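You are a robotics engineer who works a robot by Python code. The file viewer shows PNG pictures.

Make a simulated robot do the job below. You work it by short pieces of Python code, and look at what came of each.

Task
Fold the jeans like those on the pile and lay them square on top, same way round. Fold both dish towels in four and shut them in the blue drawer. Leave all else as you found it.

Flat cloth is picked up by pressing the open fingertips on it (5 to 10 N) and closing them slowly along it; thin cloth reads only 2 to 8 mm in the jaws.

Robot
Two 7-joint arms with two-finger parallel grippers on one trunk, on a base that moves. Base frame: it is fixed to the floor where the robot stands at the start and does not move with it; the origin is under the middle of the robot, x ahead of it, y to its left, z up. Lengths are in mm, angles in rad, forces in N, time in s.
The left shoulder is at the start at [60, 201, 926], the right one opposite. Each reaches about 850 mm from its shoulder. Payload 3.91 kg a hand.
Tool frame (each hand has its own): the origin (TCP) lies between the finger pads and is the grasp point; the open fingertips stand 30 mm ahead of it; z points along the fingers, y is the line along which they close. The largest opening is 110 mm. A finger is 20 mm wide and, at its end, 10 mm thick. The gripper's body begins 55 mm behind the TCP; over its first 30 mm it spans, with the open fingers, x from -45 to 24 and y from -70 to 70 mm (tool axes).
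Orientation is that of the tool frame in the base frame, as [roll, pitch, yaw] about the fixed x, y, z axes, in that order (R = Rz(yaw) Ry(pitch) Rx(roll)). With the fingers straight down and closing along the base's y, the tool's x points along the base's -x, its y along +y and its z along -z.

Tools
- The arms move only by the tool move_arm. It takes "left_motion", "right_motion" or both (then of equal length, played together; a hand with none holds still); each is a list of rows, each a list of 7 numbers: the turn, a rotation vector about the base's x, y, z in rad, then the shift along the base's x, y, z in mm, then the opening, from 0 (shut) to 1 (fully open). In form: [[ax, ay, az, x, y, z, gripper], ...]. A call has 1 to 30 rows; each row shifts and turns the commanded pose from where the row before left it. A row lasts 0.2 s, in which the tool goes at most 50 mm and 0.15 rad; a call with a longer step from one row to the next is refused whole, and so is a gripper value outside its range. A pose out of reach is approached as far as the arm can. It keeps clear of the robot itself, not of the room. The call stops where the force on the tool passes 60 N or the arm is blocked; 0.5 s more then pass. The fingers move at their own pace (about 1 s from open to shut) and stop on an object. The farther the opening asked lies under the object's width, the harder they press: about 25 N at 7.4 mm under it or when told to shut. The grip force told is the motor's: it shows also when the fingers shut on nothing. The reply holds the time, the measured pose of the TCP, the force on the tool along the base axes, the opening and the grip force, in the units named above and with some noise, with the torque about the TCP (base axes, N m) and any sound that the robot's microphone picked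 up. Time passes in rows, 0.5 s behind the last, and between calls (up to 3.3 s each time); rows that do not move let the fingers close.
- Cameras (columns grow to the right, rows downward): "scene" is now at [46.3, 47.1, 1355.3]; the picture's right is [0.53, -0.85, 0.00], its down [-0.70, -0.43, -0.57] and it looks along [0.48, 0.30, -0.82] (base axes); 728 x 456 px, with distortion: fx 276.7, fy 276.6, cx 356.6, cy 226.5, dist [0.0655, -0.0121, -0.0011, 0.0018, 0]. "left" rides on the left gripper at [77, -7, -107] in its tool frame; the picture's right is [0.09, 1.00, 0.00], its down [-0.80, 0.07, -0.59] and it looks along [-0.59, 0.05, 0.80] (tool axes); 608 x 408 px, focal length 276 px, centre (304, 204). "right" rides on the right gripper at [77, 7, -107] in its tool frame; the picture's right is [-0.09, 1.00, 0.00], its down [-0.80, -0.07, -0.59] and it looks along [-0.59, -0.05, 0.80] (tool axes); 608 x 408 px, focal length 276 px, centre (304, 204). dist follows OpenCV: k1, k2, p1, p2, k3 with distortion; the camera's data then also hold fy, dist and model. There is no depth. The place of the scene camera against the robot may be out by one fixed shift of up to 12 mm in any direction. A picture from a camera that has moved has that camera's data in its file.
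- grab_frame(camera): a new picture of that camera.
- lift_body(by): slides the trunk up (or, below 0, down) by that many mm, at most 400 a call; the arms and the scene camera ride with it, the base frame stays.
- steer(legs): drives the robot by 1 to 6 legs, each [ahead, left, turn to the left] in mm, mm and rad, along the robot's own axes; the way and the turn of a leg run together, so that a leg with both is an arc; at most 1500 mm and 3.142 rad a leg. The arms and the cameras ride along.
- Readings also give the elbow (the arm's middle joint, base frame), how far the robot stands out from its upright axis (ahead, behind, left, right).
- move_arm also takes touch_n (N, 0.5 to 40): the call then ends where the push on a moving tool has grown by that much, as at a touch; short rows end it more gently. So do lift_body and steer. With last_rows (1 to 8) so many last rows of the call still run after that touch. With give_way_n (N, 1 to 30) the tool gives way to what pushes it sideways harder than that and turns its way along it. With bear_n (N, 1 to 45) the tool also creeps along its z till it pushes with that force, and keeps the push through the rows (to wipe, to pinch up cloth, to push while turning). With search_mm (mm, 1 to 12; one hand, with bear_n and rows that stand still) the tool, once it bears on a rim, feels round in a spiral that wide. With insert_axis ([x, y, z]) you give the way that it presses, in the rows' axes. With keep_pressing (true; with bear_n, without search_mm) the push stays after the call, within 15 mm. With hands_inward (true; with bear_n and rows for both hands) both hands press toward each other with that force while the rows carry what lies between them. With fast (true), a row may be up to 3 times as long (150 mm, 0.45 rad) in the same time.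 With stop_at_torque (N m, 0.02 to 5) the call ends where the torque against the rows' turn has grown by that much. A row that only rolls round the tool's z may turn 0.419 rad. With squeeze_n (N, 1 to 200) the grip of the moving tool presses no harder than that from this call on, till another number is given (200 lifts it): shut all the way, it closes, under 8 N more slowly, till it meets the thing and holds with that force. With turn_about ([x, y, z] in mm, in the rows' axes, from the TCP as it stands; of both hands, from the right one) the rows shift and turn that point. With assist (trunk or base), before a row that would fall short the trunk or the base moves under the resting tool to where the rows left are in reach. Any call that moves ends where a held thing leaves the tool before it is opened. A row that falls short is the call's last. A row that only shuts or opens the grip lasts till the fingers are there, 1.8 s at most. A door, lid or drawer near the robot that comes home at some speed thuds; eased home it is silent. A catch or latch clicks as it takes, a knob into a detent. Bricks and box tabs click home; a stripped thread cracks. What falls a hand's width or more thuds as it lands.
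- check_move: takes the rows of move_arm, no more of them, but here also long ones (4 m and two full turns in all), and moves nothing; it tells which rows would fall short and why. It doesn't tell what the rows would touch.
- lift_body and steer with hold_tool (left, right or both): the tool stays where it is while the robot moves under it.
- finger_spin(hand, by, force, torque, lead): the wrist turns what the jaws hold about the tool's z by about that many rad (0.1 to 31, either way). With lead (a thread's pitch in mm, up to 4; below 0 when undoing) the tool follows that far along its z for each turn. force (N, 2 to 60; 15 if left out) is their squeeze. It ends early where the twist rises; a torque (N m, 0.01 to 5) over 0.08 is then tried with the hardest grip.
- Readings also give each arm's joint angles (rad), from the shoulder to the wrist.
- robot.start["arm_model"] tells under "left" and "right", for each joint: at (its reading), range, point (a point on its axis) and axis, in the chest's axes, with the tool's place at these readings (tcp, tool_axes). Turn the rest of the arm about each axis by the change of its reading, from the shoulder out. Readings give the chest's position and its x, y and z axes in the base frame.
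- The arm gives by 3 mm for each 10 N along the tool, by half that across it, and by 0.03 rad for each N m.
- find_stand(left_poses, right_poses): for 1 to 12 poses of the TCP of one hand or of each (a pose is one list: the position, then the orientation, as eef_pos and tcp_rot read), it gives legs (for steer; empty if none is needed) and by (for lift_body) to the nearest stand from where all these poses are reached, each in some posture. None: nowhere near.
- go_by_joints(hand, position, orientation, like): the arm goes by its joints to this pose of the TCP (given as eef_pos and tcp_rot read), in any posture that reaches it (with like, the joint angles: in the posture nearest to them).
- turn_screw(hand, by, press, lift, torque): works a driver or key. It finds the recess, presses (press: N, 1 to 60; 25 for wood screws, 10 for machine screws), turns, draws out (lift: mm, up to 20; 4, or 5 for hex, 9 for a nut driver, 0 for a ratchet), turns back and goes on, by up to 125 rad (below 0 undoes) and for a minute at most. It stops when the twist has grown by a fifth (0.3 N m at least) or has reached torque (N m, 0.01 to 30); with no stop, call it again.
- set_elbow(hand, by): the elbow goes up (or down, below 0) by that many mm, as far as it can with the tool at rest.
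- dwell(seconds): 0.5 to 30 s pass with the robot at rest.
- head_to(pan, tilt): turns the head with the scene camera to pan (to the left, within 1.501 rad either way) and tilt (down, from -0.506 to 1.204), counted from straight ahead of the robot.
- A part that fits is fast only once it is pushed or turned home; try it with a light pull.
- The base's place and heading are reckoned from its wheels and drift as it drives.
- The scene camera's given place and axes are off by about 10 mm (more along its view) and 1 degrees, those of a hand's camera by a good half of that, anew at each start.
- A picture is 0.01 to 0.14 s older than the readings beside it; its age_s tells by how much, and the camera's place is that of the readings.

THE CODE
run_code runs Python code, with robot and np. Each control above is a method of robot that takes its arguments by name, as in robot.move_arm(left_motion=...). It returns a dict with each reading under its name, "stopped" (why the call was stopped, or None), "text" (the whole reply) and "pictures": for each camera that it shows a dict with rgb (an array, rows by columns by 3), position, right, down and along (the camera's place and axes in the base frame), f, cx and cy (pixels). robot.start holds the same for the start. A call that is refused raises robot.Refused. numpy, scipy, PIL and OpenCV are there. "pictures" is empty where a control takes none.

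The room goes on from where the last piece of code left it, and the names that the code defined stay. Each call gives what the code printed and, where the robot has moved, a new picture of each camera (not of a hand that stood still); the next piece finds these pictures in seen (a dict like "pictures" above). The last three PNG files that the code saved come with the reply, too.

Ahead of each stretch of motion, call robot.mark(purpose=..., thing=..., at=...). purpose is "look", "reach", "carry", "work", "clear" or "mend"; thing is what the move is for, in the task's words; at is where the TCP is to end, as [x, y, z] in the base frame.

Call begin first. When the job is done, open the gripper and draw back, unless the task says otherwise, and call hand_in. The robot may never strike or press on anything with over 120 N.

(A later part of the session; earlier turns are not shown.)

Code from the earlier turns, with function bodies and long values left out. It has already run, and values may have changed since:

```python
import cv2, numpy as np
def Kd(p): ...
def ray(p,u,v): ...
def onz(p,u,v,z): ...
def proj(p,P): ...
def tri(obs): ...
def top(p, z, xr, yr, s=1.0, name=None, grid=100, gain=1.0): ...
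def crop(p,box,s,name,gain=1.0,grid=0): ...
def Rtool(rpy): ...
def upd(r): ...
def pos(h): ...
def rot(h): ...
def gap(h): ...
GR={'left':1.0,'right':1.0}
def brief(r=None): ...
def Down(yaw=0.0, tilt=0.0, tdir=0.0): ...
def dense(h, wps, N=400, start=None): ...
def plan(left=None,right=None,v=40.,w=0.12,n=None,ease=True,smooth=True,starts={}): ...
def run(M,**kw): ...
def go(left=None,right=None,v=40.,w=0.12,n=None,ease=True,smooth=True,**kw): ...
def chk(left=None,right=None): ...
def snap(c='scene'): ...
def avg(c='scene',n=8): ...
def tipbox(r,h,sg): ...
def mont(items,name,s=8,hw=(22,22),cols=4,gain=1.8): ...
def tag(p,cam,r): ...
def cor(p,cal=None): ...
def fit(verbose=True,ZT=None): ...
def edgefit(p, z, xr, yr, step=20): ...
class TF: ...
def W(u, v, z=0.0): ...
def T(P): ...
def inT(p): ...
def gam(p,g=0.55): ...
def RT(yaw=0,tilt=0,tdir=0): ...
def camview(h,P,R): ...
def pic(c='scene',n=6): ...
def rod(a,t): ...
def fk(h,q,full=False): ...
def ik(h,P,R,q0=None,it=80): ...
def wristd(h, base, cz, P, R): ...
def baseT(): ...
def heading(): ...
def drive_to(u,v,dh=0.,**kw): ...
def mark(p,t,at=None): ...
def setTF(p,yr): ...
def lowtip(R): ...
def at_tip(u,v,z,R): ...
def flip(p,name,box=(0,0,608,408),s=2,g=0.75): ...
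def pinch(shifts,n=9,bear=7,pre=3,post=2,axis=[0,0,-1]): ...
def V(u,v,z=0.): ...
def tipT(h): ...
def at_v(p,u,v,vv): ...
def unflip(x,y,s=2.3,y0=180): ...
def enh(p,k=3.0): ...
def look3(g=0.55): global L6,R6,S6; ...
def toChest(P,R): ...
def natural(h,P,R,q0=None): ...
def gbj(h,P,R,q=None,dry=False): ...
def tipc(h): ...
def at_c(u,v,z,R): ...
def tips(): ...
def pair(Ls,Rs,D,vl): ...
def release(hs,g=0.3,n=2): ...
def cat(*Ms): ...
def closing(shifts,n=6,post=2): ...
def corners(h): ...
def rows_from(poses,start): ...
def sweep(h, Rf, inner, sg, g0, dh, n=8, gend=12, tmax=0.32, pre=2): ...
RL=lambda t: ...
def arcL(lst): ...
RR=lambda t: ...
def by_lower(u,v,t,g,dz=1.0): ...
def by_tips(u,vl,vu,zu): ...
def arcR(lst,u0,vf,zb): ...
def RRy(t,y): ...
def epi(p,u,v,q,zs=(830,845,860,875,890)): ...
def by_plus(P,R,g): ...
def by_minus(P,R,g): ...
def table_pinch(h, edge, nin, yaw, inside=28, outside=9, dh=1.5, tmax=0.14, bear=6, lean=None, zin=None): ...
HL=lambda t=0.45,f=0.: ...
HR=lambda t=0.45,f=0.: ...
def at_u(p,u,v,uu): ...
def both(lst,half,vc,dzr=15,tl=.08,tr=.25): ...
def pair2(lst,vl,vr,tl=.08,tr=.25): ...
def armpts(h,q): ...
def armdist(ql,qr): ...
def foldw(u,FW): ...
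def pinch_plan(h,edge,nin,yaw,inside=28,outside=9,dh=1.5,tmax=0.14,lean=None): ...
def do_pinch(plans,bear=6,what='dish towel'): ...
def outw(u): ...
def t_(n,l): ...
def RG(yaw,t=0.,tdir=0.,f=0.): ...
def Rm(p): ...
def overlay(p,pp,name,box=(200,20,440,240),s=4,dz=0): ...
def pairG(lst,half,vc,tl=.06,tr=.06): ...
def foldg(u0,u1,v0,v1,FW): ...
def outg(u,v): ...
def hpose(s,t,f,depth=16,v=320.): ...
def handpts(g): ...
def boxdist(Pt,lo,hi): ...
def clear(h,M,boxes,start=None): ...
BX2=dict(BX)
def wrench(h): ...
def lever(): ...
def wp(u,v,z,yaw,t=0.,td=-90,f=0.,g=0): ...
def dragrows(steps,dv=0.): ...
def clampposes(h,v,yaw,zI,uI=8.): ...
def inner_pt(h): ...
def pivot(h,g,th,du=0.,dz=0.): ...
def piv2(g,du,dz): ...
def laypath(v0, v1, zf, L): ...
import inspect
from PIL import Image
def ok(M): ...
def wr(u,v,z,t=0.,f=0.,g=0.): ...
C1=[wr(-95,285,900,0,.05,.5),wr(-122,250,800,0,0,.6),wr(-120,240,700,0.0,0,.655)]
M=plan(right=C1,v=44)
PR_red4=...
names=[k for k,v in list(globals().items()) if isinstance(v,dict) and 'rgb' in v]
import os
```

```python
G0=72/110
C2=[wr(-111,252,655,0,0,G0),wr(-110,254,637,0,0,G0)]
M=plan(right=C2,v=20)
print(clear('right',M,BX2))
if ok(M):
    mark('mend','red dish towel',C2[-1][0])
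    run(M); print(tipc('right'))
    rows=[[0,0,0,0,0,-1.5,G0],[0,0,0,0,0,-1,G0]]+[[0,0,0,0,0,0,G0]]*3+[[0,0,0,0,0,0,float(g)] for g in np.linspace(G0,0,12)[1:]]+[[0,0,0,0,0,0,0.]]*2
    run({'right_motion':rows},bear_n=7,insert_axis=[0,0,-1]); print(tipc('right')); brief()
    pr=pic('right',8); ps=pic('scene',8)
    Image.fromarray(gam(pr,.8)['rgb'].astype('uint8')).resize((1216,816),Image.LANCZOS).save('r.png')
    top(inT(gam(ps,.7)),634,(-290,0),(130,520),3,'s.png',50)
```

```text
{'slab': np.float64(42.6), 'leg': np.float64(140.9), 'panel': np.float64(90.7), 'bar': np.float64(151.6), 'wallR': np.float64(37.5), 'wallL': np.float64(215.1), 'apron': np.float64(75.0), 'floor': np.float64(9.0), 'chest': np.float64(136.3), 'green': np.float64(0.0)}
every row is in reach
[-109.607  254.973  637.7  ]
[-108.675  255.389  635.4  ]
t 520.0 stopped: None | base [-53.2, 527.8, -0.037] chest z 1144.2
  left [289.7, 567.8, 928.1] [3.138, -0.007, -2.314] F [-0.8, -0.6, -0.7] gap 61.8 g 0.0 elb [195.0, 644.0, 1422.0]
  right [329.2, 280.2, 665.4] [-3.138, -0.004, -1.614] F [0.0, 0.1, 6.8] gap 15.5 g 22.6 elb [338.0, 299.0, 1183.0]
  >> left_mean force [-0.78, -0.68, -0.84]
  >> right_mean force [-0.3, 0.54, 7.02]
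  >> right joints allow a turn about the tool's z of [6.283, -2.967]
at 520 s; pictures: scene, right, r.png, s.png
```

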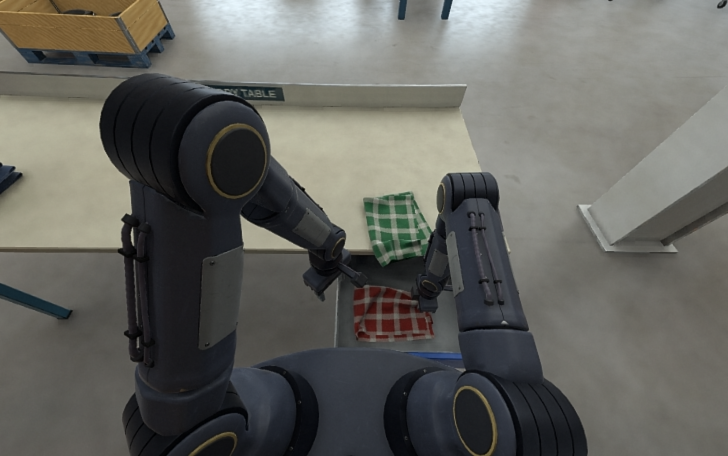

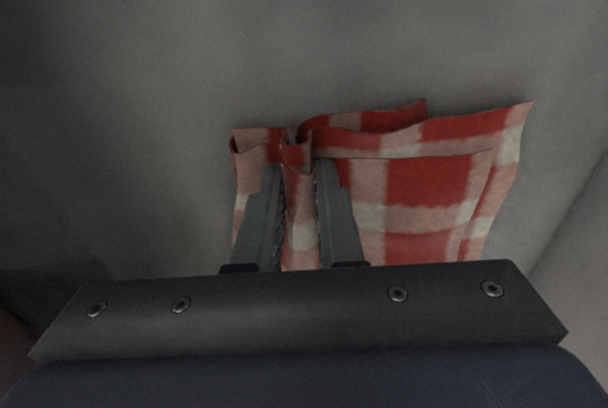

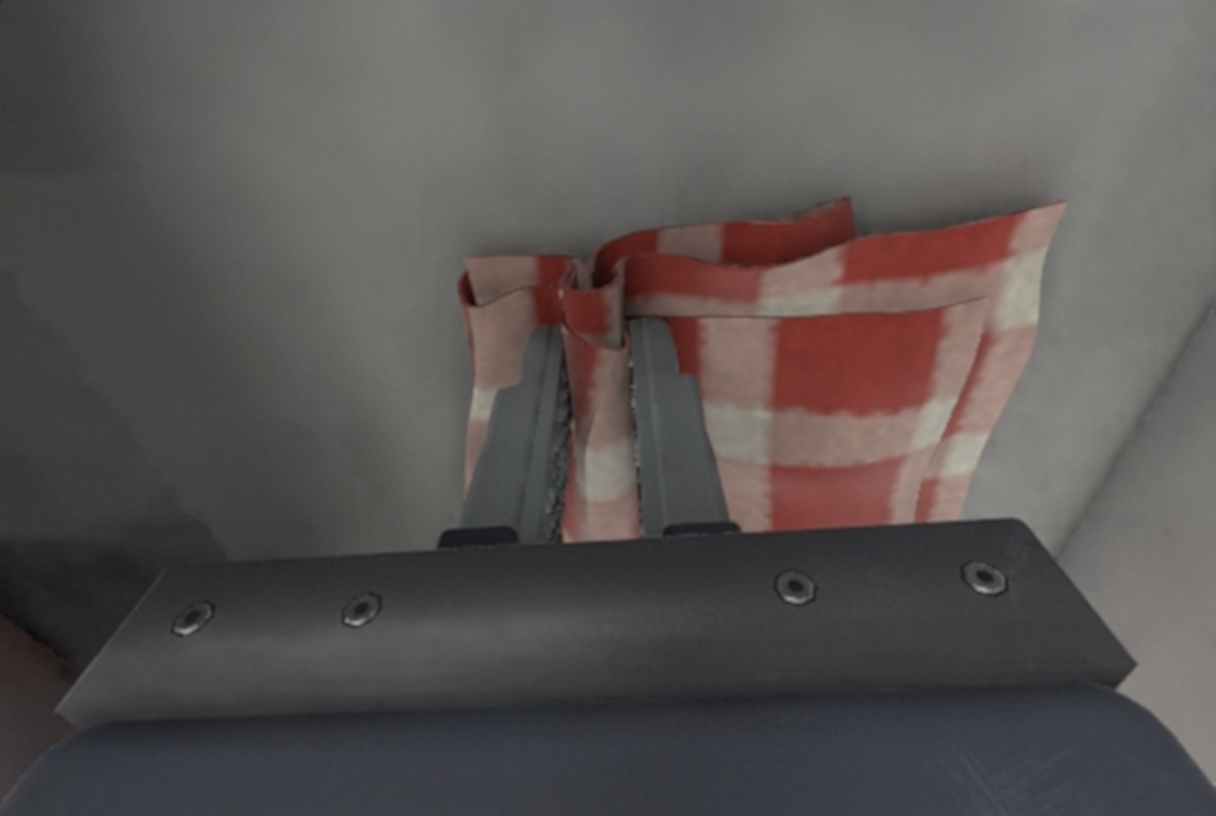

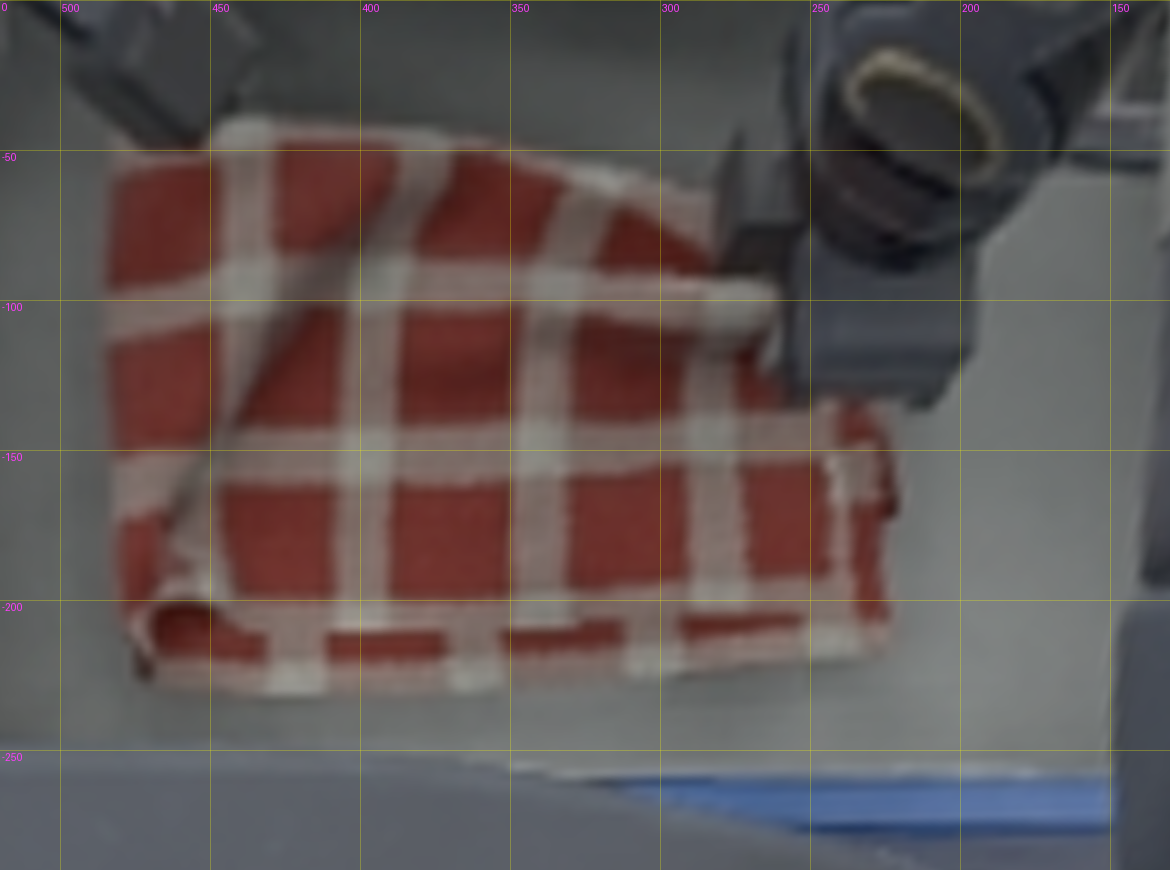

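```python
crop(gam(pr,.6),(220,95,380,185),8,'l.png',grid=20)
GR['right']=0.
C3=[wr(-114,257,665,-.05),wr(-140,268,720,-.15),wr(-172,288,770,-.25)]
M=plan(right=C3,v=22,w=.06)
print(len(M['right_motion']),clear('right',M,BX2))
if ok(M):
    mark('mend','red dish towel',C3[-1][0])
    run(M); print(tipc('right')); brief()
    pr=pic('right',8); ps=pic('scene',8)
    Image.fromarray(gam(pr,.8)['rgb'].astype('uint8')).resize((1216,816),Image.LANCZOS).save('r.png')
    crop(gam(ps,.7),(320,250,500,370),7,'s.png')
```

```text
9 {'slab': np.float64(43.7), 'leg': np.float64(143.2), 'panel': np.float64(75.9), 'bar': np.float64(153.2), 'wallR': np.float64(48.0), 'wallL': np.float64(205.1), 'apron': np.float64(75.2), 'floor': np.float64(17.6), 'chest': np.float64(71.1), 'green': np.float64(0.0)}
every row is in reach
[-172.964  287.78   767.84 ]
t 522.2 stopped: None | base [-53.2, 527.8, -0.037] chest z 1144.2
  left [289.7, 568.1, 928.1] [3.138, -0.009, -2.314] F [-0.9, -0.4, -1.0] gap 61.8 g 0.1 elb [195.0, 644.0, 1422.0]
  right [267.0, 322.8, 796.9] [3.138, -0.251, -1.616] F [-0.1, 0.6, -0.3] gap 15.5 g 22.0 elb [274.0, 454.0, 1298.0]
  >> right joints allow a turn about the tool's z of [6.283, -4.538]
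at 523 s; pictures: scene, right, l.png, r.png, s.png
```

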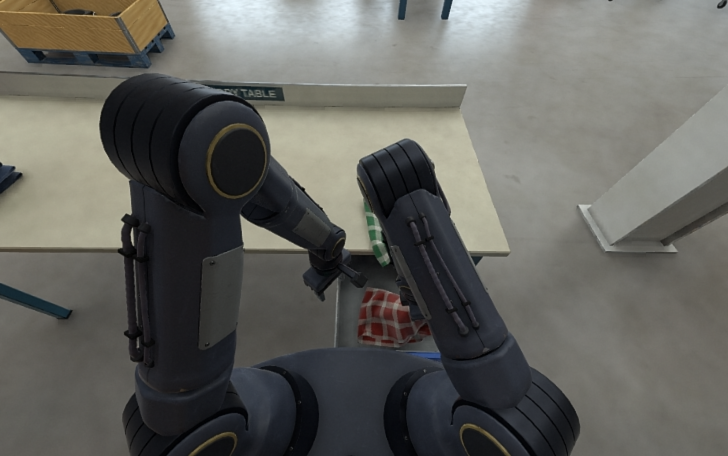

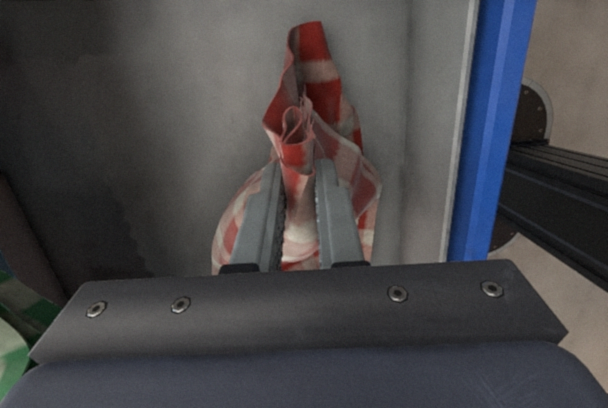

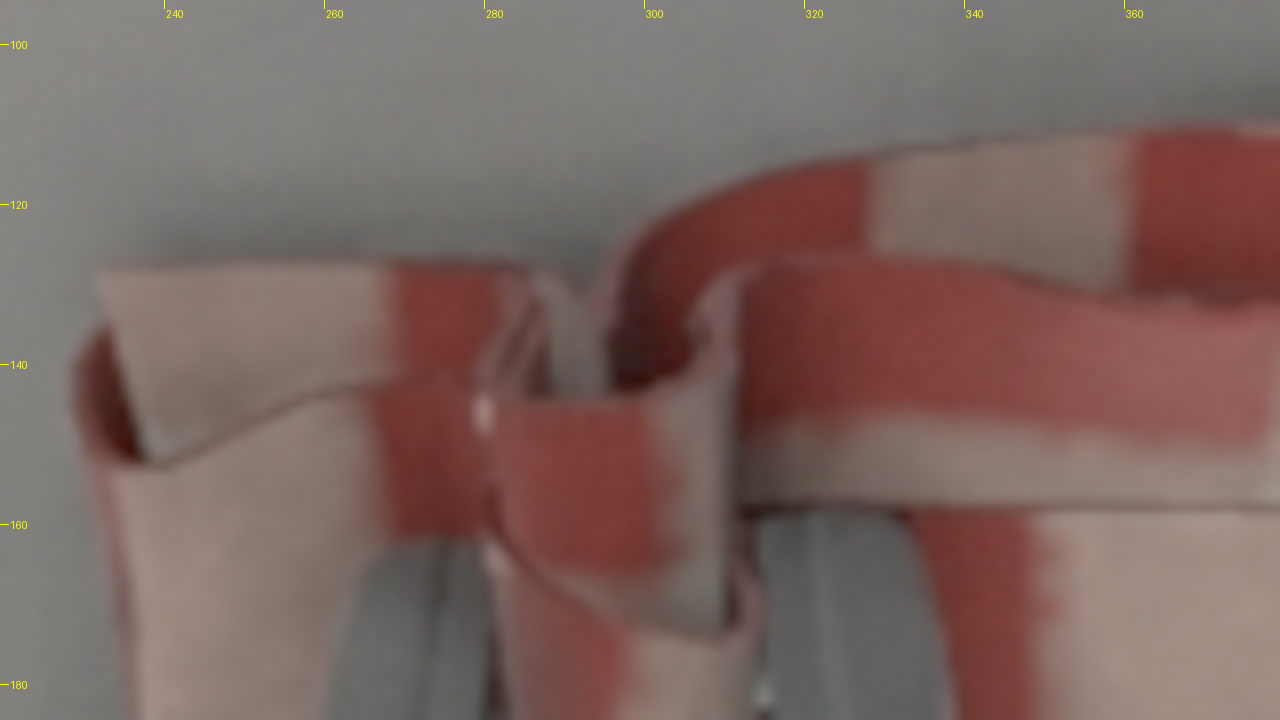

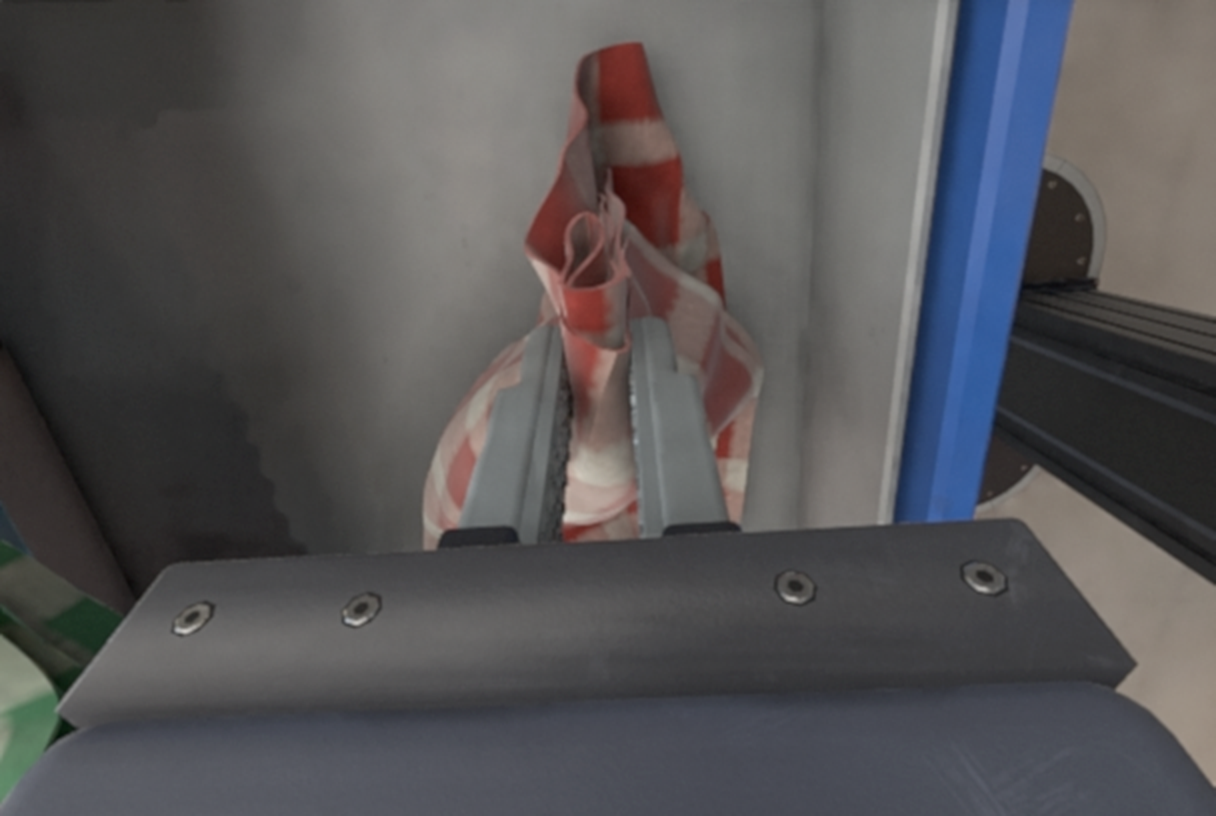

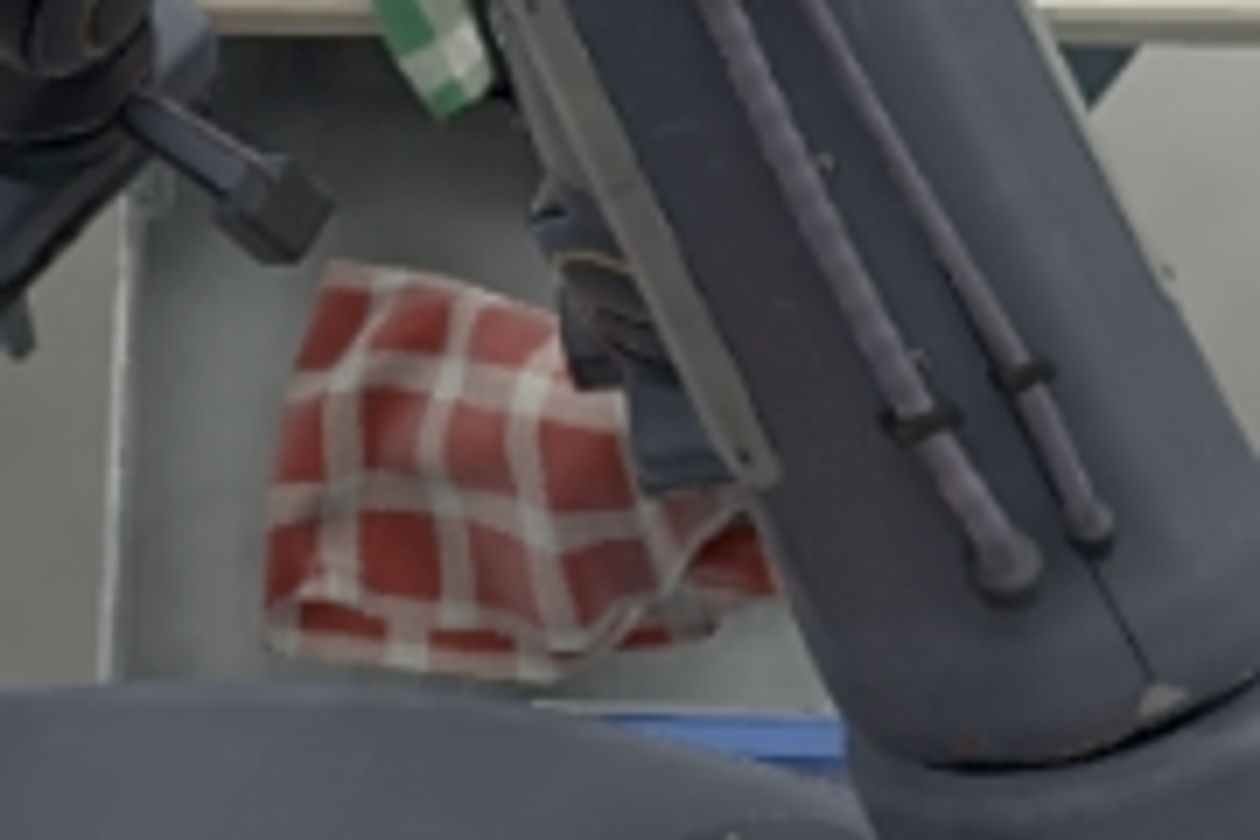

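```python
pr=pic('right',16); ps=pic('scene',16)
PR_red5,PS_red5=pr,ps
crop(gam(pr,.7),(230,5,410,235),5,'r.png',grid=20)
crop(gam(ps,.7),(380,300,445,352),16,'s.png',grid=10)
pT=inT(pr)
print(pT['position'])
for xy in ((320,21),(300,24),(288,35),(289,52),(263,122),(330,60),(340,80),(342,100),(355,110),(362,150),(382,188),(357,218)): print(xy,onz(pT,*xy,632).round(0),onz(pT,*xy,660).round(0))
```

```text
[-180.578  244.52   912.618]
(320, 21) [-195.  188.  632.] [-194.  194.  660.]
(300, 24) [-178.  189.  632.] [-178.  195.  660.]
(288, 35) [-167.  197.  632.] [-168.  201.  660.]
(289, 52) [-166.  210.  632.] [-168.  213.  660.]
(263, 122) [-135.  268.  632.] [-139.  266.  660.]
(330, 60) [-203.  219.  632.] [-200.  222.  660.]
(340, 80) [-211.  237.  632.] [-208.  237.  660.]
(342, 100) [-212.  254.  632.] [-209.  253.  660.]
(355, 110) [-225.  264.  632.] [-220.  262.  660.]
(362, 150) [-231.  303.  632.] [-226.  297.  660.]
(382, 188) [-252.  346.  632.] [-245.  336.  660.]
(357, 218) [-225.  379.  632.] [-221.  366.  660.]
at 523 s; pictures: r.png, s.png
```

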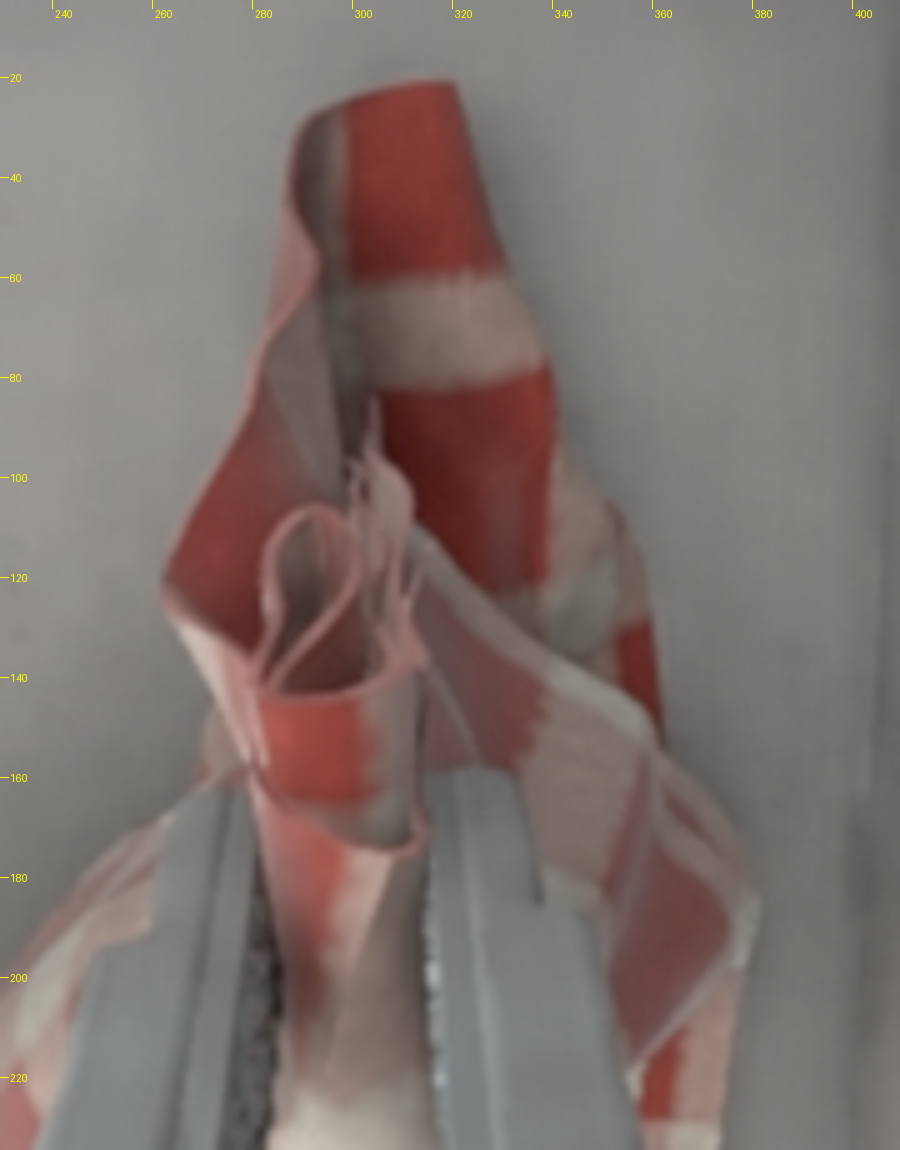

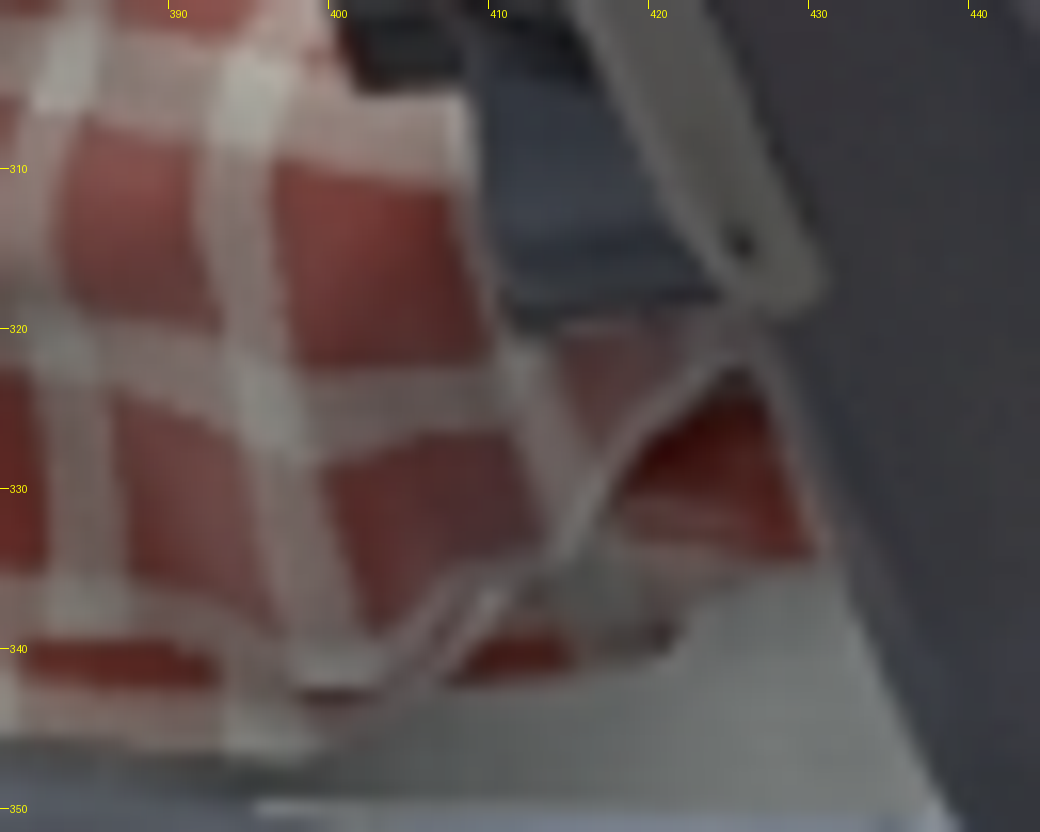

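```python
C4=[wr(-160,305,795,-.3),wr(-138,325,815,-.35)]
L4=[wp(-155,565,900,25,0,0,g=.56),wp(-150,585,902,0,0,0,g=.56)]
M=plan(right=C4,v=14,w=.06)
print(len(M['right_motion']),clear('right',M,BX2))
if ok(M):
    mark('mend','red dish towel',C4[-1][0])
    run(M); print(tipc('right')); brief()
    pr=pic('right',12); ps=pic('scene',8); PR_red6=pr
    crop(gam(pr,.7),(190,0,430,260),4.5,'r.png',grid=20)
    crop(gam(ps,.7),(320,250,500,370),7,'s.png')
```

```text
6 {'slab': np.float64(90.3), 'leg': np.float64(260.2), 'panel': np.float64(90.3), 'bar': np.float64(168.7), 'wallR': np.float64(167.2), 'wallL': np.float64(200.4), 'apron': np.float64(136.4), 'floor': np.float64(143.5), 'chest': np.float64(71.9), 'green': np.float64(47.4)}
every row is in reach
[-138.068  325.699  814.509]
t 524.4 stopped: None | base [-53.2, 527.8, -0.037] chest z 1144.2
  left [289.8, 568.1, 928.1] [3.138, -0.009, -2.314] F [-1.0, -0.5, -0.9] gap 61.8 g 0.2 elb [195.0, 644.0, 1422.0]
  right [303.6, 361.9, 842.7] [-3.14, -0.349, -1.62] F [-0.3, 0.5, -0.2] gap 15.5 g 22.1 elb [251.0, 436.0, 1344.0]
  >> right joints allow a turn about the tool's z of [1.92, -2.967]
at 525 s; pictures: scene, right, r.png, s.png
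```

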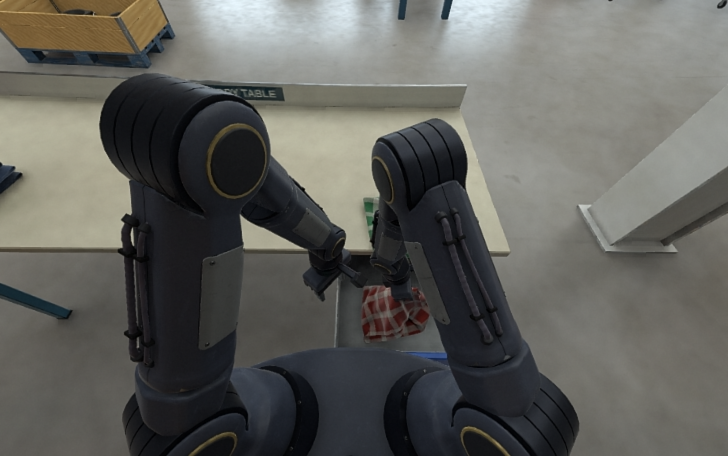

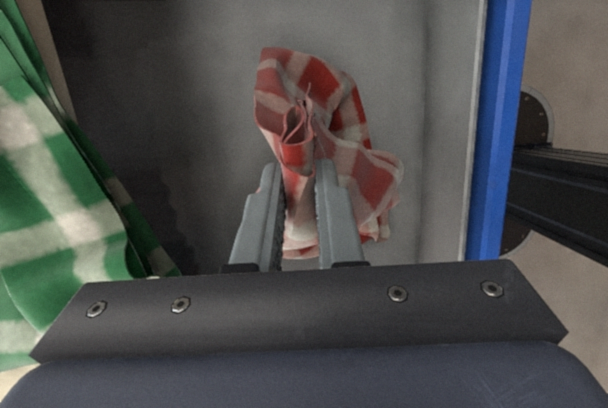

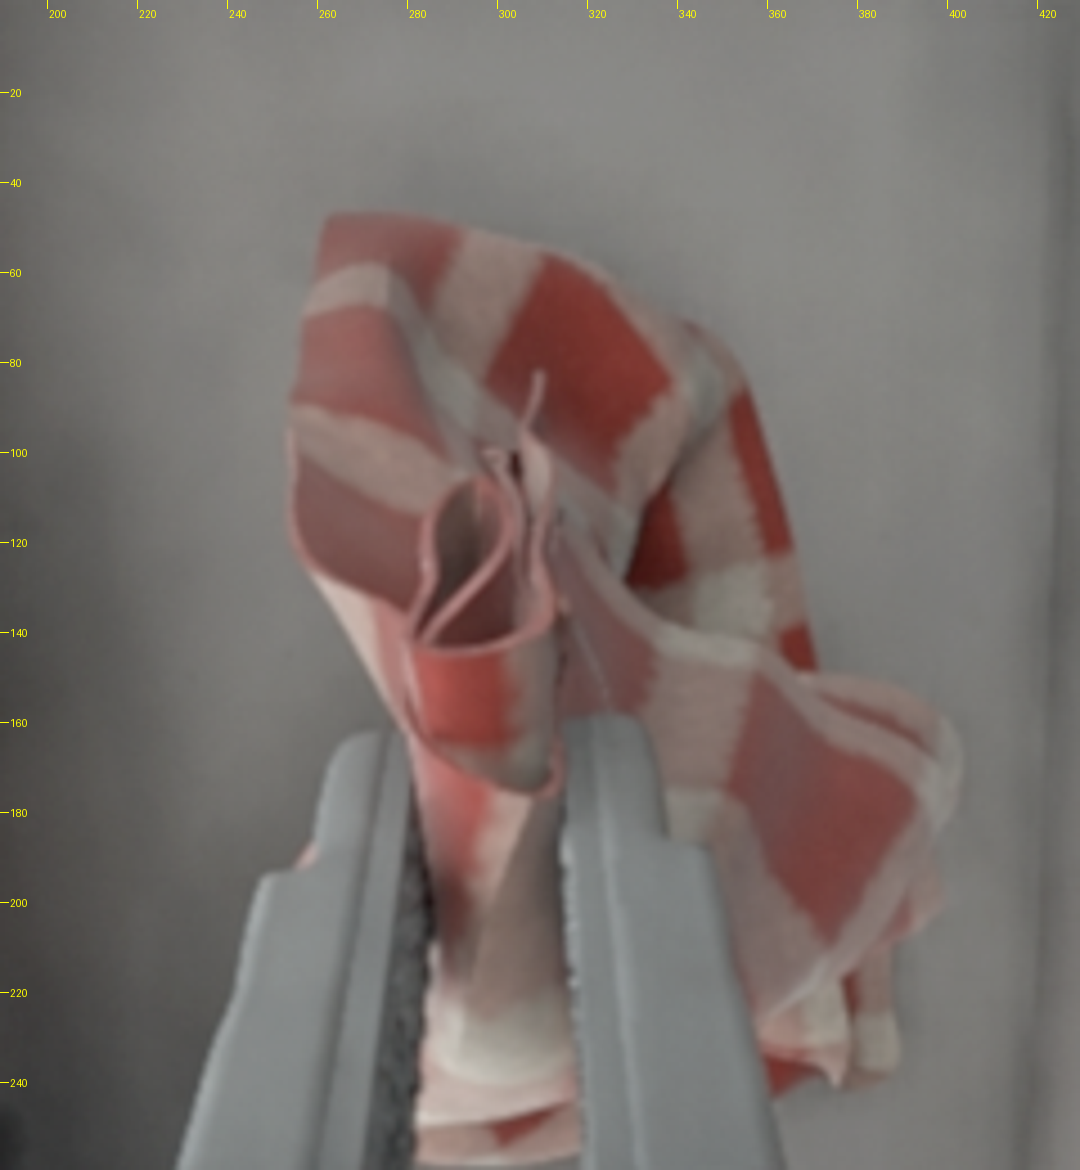

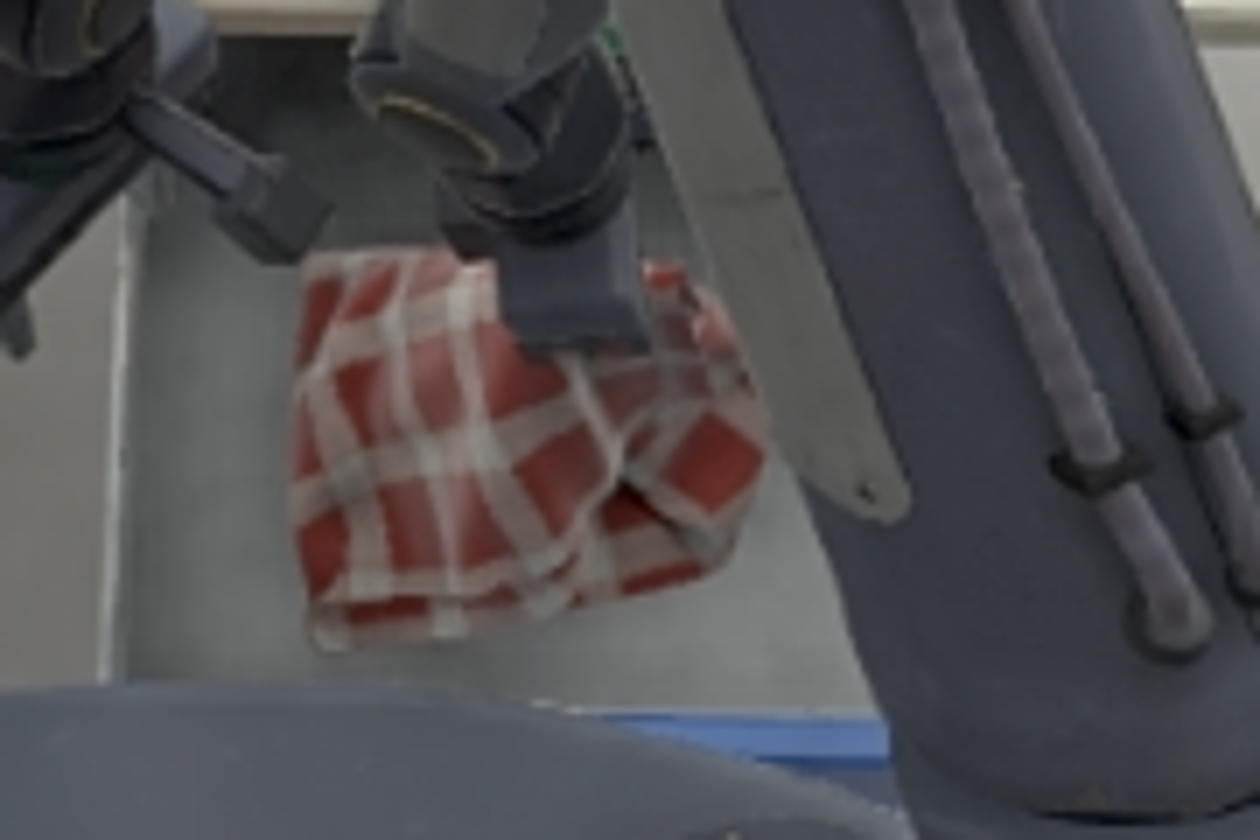

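```python
ps=pic('scene',20); PS_red6=ps
crop(gam(ps,.7),(385,280,445,345),16,'s.png',grid=5)
A,B=inT(PR_red6),inT(ps)
print(A['position'],B['position'])
```

```text
[-146.834  297.128  962.99 ] [-443.218  479.767 1575.233]
at 525 s; pictures: s.png
```

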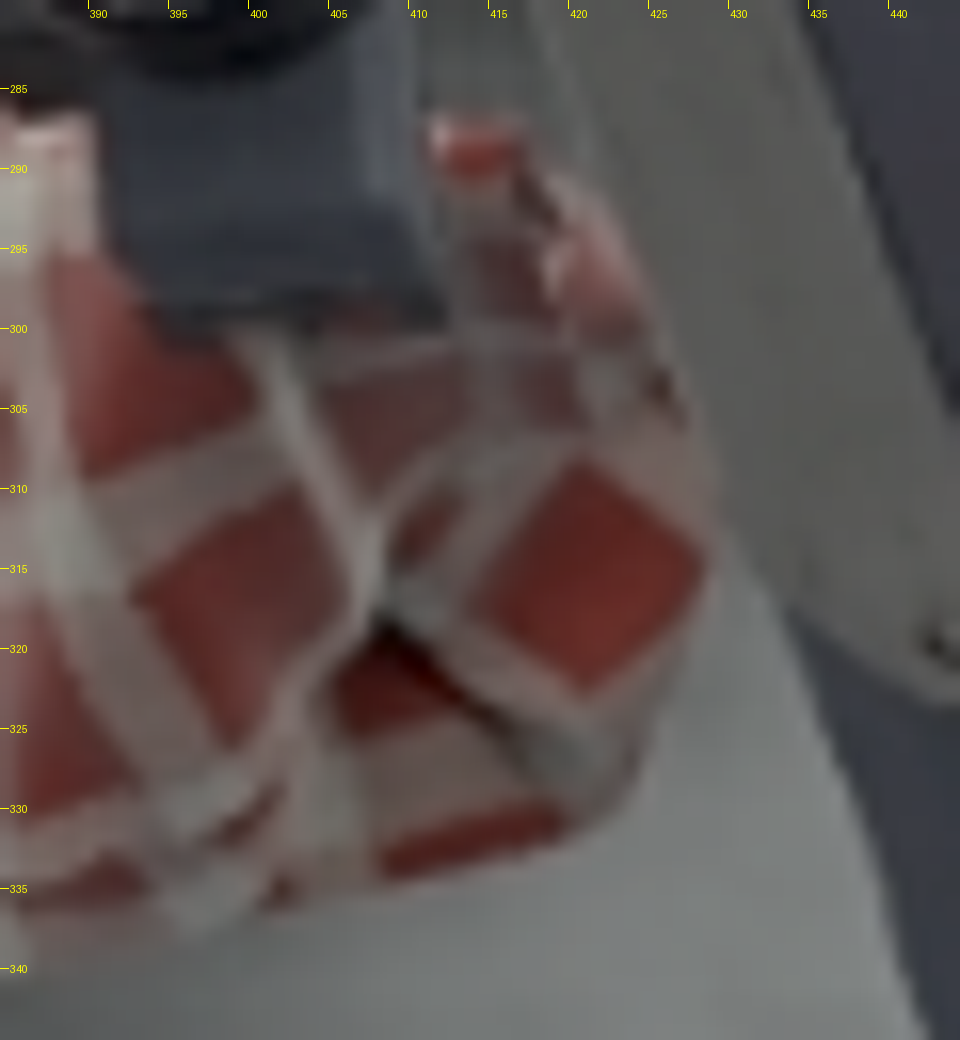

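```python
t_('sq a',[(A,339,85),(B,421,323)])
t_('sq b',[(A,316,57),(B,428.5,315)])
t_('sq c',[(A,297,83),(B,420.5,308)])
t_('sq d',[(A,324,104),(B,413.5,317)])
t_('side1',[(A,352,87),(B,419.5,330)])
t_('side2',[(A,365,122),(B,408.5,334.3)])
for z in (630,645,660,680): print(z,onz(A,262,47,z).round(0),onz(A,257,67,z).round(0))
print('far',[onz(B,*xy,632).round(0) for xy in ((363.5,286.5),(366,342),(361,315))])
```

```text
sq a (array([-177.534,  262.84 ,  653.026]), [0.816070372082082, 0.8160703720820458])
sq b (array([-155.231,  237.628,  665.559]), [1.1543061729432027, 1.1543061729431383])
sq c (array([-134.448,  260.545,  669.048]), [2.032803298751448, 2.0328032987515368])
sq d (array([-159.84 ,  282.451,  653.052]), [3.3970456997654286, 3.3970456997654312])
side1 (array([-193.742,  264.556,  630.709]), [1.8373295926459843, 1.837329592646042])
side2 (array([-207.6  ,  302.481,  629.912]), [1.2470507061264, 1.2470507061265101])
630 [-99. 214. 630.] [-91. 234. 630.]
645 [-101.  218.  645.] [-93. 236. 645.]
660 [-103.  222.  660.] [-96. 239. 660.]
680 [-106.  227.  680.] [-99. 243. 680.]
far [array([-46., 448., 632.]), array([-233.,  442.,  632.]), array([-148.,  458.,  632.])]
at 525 s; pictures: none, as the robot has not moved
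```

```python
C5=[wr(-175,320,826,-.33,-.1),wr(-222,305,828,-.3,-.22)]
M=plan(right=C5,v=20,w=.06)
print(len(M['right_motion']),clear('right',M,BX2))
if ok(M):
    mark('mend','red dish towel',C5[-1][0])
    run(M); print(tipc('right')); brief()
    pr=pic('right',12); ps=pic('scene',12); PR_red7,PS_red7=pr,ps
    crop(gam(pr,.7),(190,0,430,260),4.5,'r.png',grid=20)
    crop(gam(ps,.7),(320,250,500,370),7,'s.png',grid=10)
```

```text
5 {'slab': np.float64(98.7), 'leg': np.float64(294.1), 'panel': np.float64(79.1), 'bar': np.float64(168.1), 'wallR': np.float64(200.4), 'wallL': np.float64(203.0), 'apron': np.float64(144.8), 'floor': np.float64(187.4), 'chest': np.float64(36.5), 'green': np.float64(59.3)}
every row is in reach
[-222.028  304.173  827.955]
t 526.5 stopped: None | base [-53.2, 527.8, -0.037] chest z 1144.2
  left [289.7, 567.9, 928.1] [3.138, -0.009, -2.314] F [-0.7, -0.7, -0.8] gap 61.8 g 0.1 elb [195.0, 644.0, 1422.0]
  right [225.1, 342.5, 855.9] [2.906, -0.291, -1.548] F [0.0, 0.4, -0.1] gap 15.5 g 22.7 elb [258.0, 378.0, 1359.0]
  >> right joints allow a turn about the tool's z of [2.793, -2.793]
at 527 s; pictures: scene, right, r.png, s.png
```

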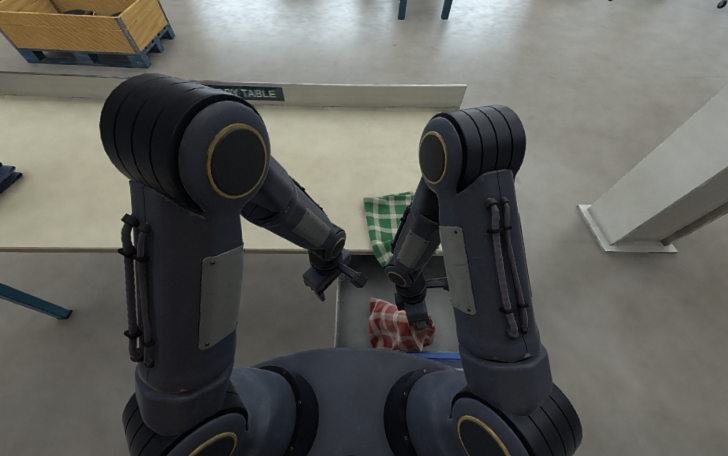

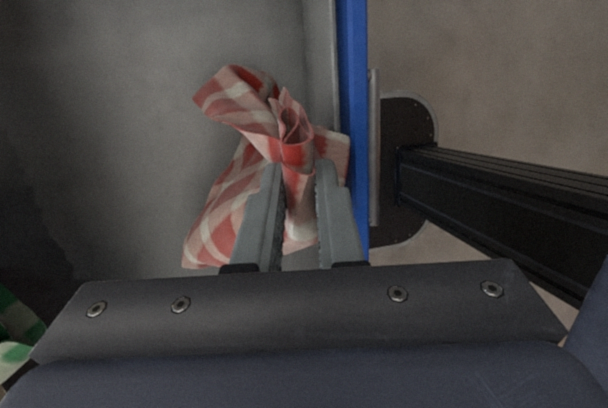

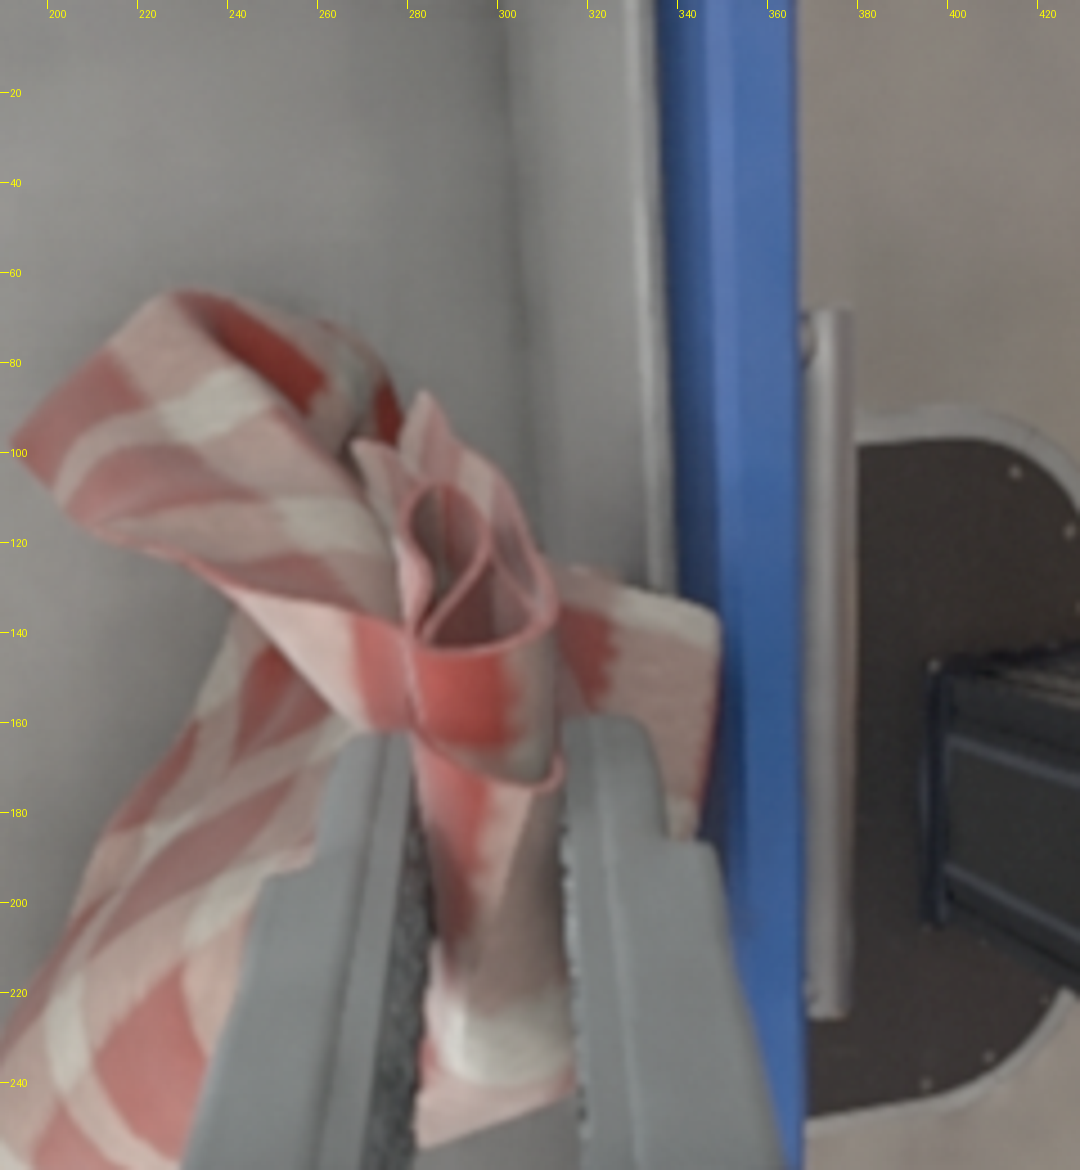

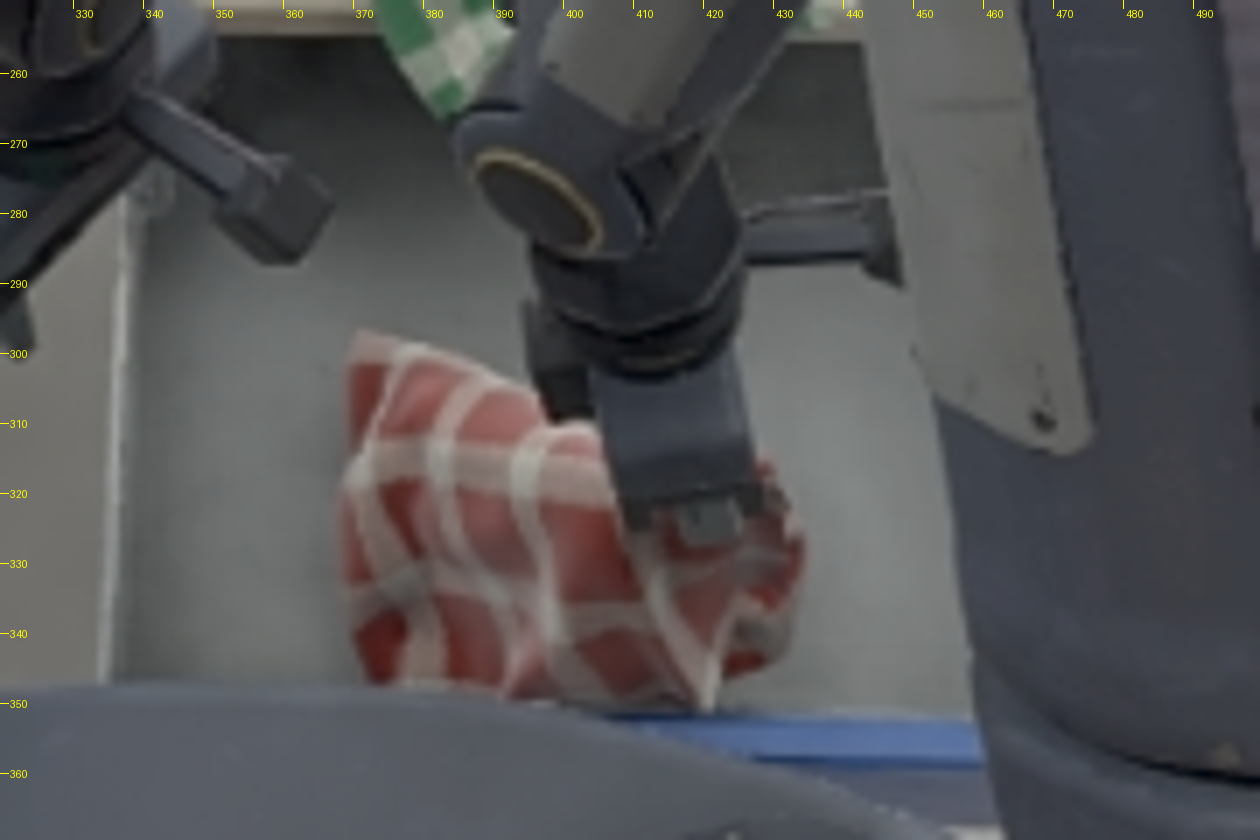

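```python
A,B=inT(PR_red7),inT(PS_red7)
print(A['position'])
for nm,xy in (('foldend',(192,99)),('stripe',(222,70)),('sq',(262,87)),('side',(277,85)),('spine',(240,132)),('ne1',(205,115))):
    print(nm,[tuple(onz(A,*xy,z).round(0)) for z in (630,660,690,800)])
pr=pic('right',24); PR_red7=pr
crop(gam(pr,.8),(180,55,320,175),8,'r.png',grid=10)
crop(gam(PS_red7,.7),(405,305,445,355),18,'s.png',grid=5)
print('far',[onz(B,*xy,632).round(0) for xy in ((370.5,296.5),(371.5,347),(368,325))])
```

```text
[-197.068  268.21   973.237]
foldend [(np.float64(-143.0), np.float64(248.0), np.float64(630.0)), (np.float64(-148.0), np.float64(250.0), np.float64(660.0)), (np.float64(-153.0), np.float64(252.0), np.float64(690.0)), (np.float64(-170.0), np.float64(258.0), np.float64(800.0))]
stripe [(np.float64(-180.0), np.float64(221.0), np.float64(630.0)), (np.float64(-182.0), np.float64(226.0), np.float64(660.0)), (np.float64(-183.0), np.float64(230.0), np.float64(690.0)), (np.float64(-189.0), np.float64(245.0), np.float64(800.0))]
sq [(np.float64(-221.0), np.float64(241.0), np.float64(630.0)), (np.float64(-219.0), np.float64(244.0), np.float64(660.0)), (np.float64(-217.0), np.float64(246.0), np.float64(690.0)), (np.float64(-209.0), np.float64(255.0), np.float64(800.0))]
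side [(np.float64(-239.0), np.float64(240.0), np.float64(630.0)), (np.float64(-235.0), np.float64(243.0), np.float64(660.0)), (np.float64(-232.0), np.float64(245.0), np.float64(690.0)), (np.float64(-218.0), np.float64(254.0), np.float64(800.0))]
spine [(np.float64(-189.0), np.float64(288.0), np.float64(630.0)), (np.float64(-190.0), np.float64(287.0), np.float64(660.0)), (np.float64(-191.0), np.float64(285.0), np.float64(690.0)), (np.float64(-193.0), np.float64(278.0), np.float64(800.0))]
ne1 [(np.float64(-154.0), np.float64(266.0), np.float64(630.0)), (np.float64(-158.0), np.float64(266.0), np.float64(660.0)), (np.float64(-161.0), np.float64(267.0), np.float64(690.0)), (np.float64(-175.0), np.float64(267.0), np.float64(800.0))]
far [array([-83., 424., 632.]), array([-247.,  425.,  632.]), array([-180.,  435.,  632.])]
at 527 s; pictures: r.png, s.png
```

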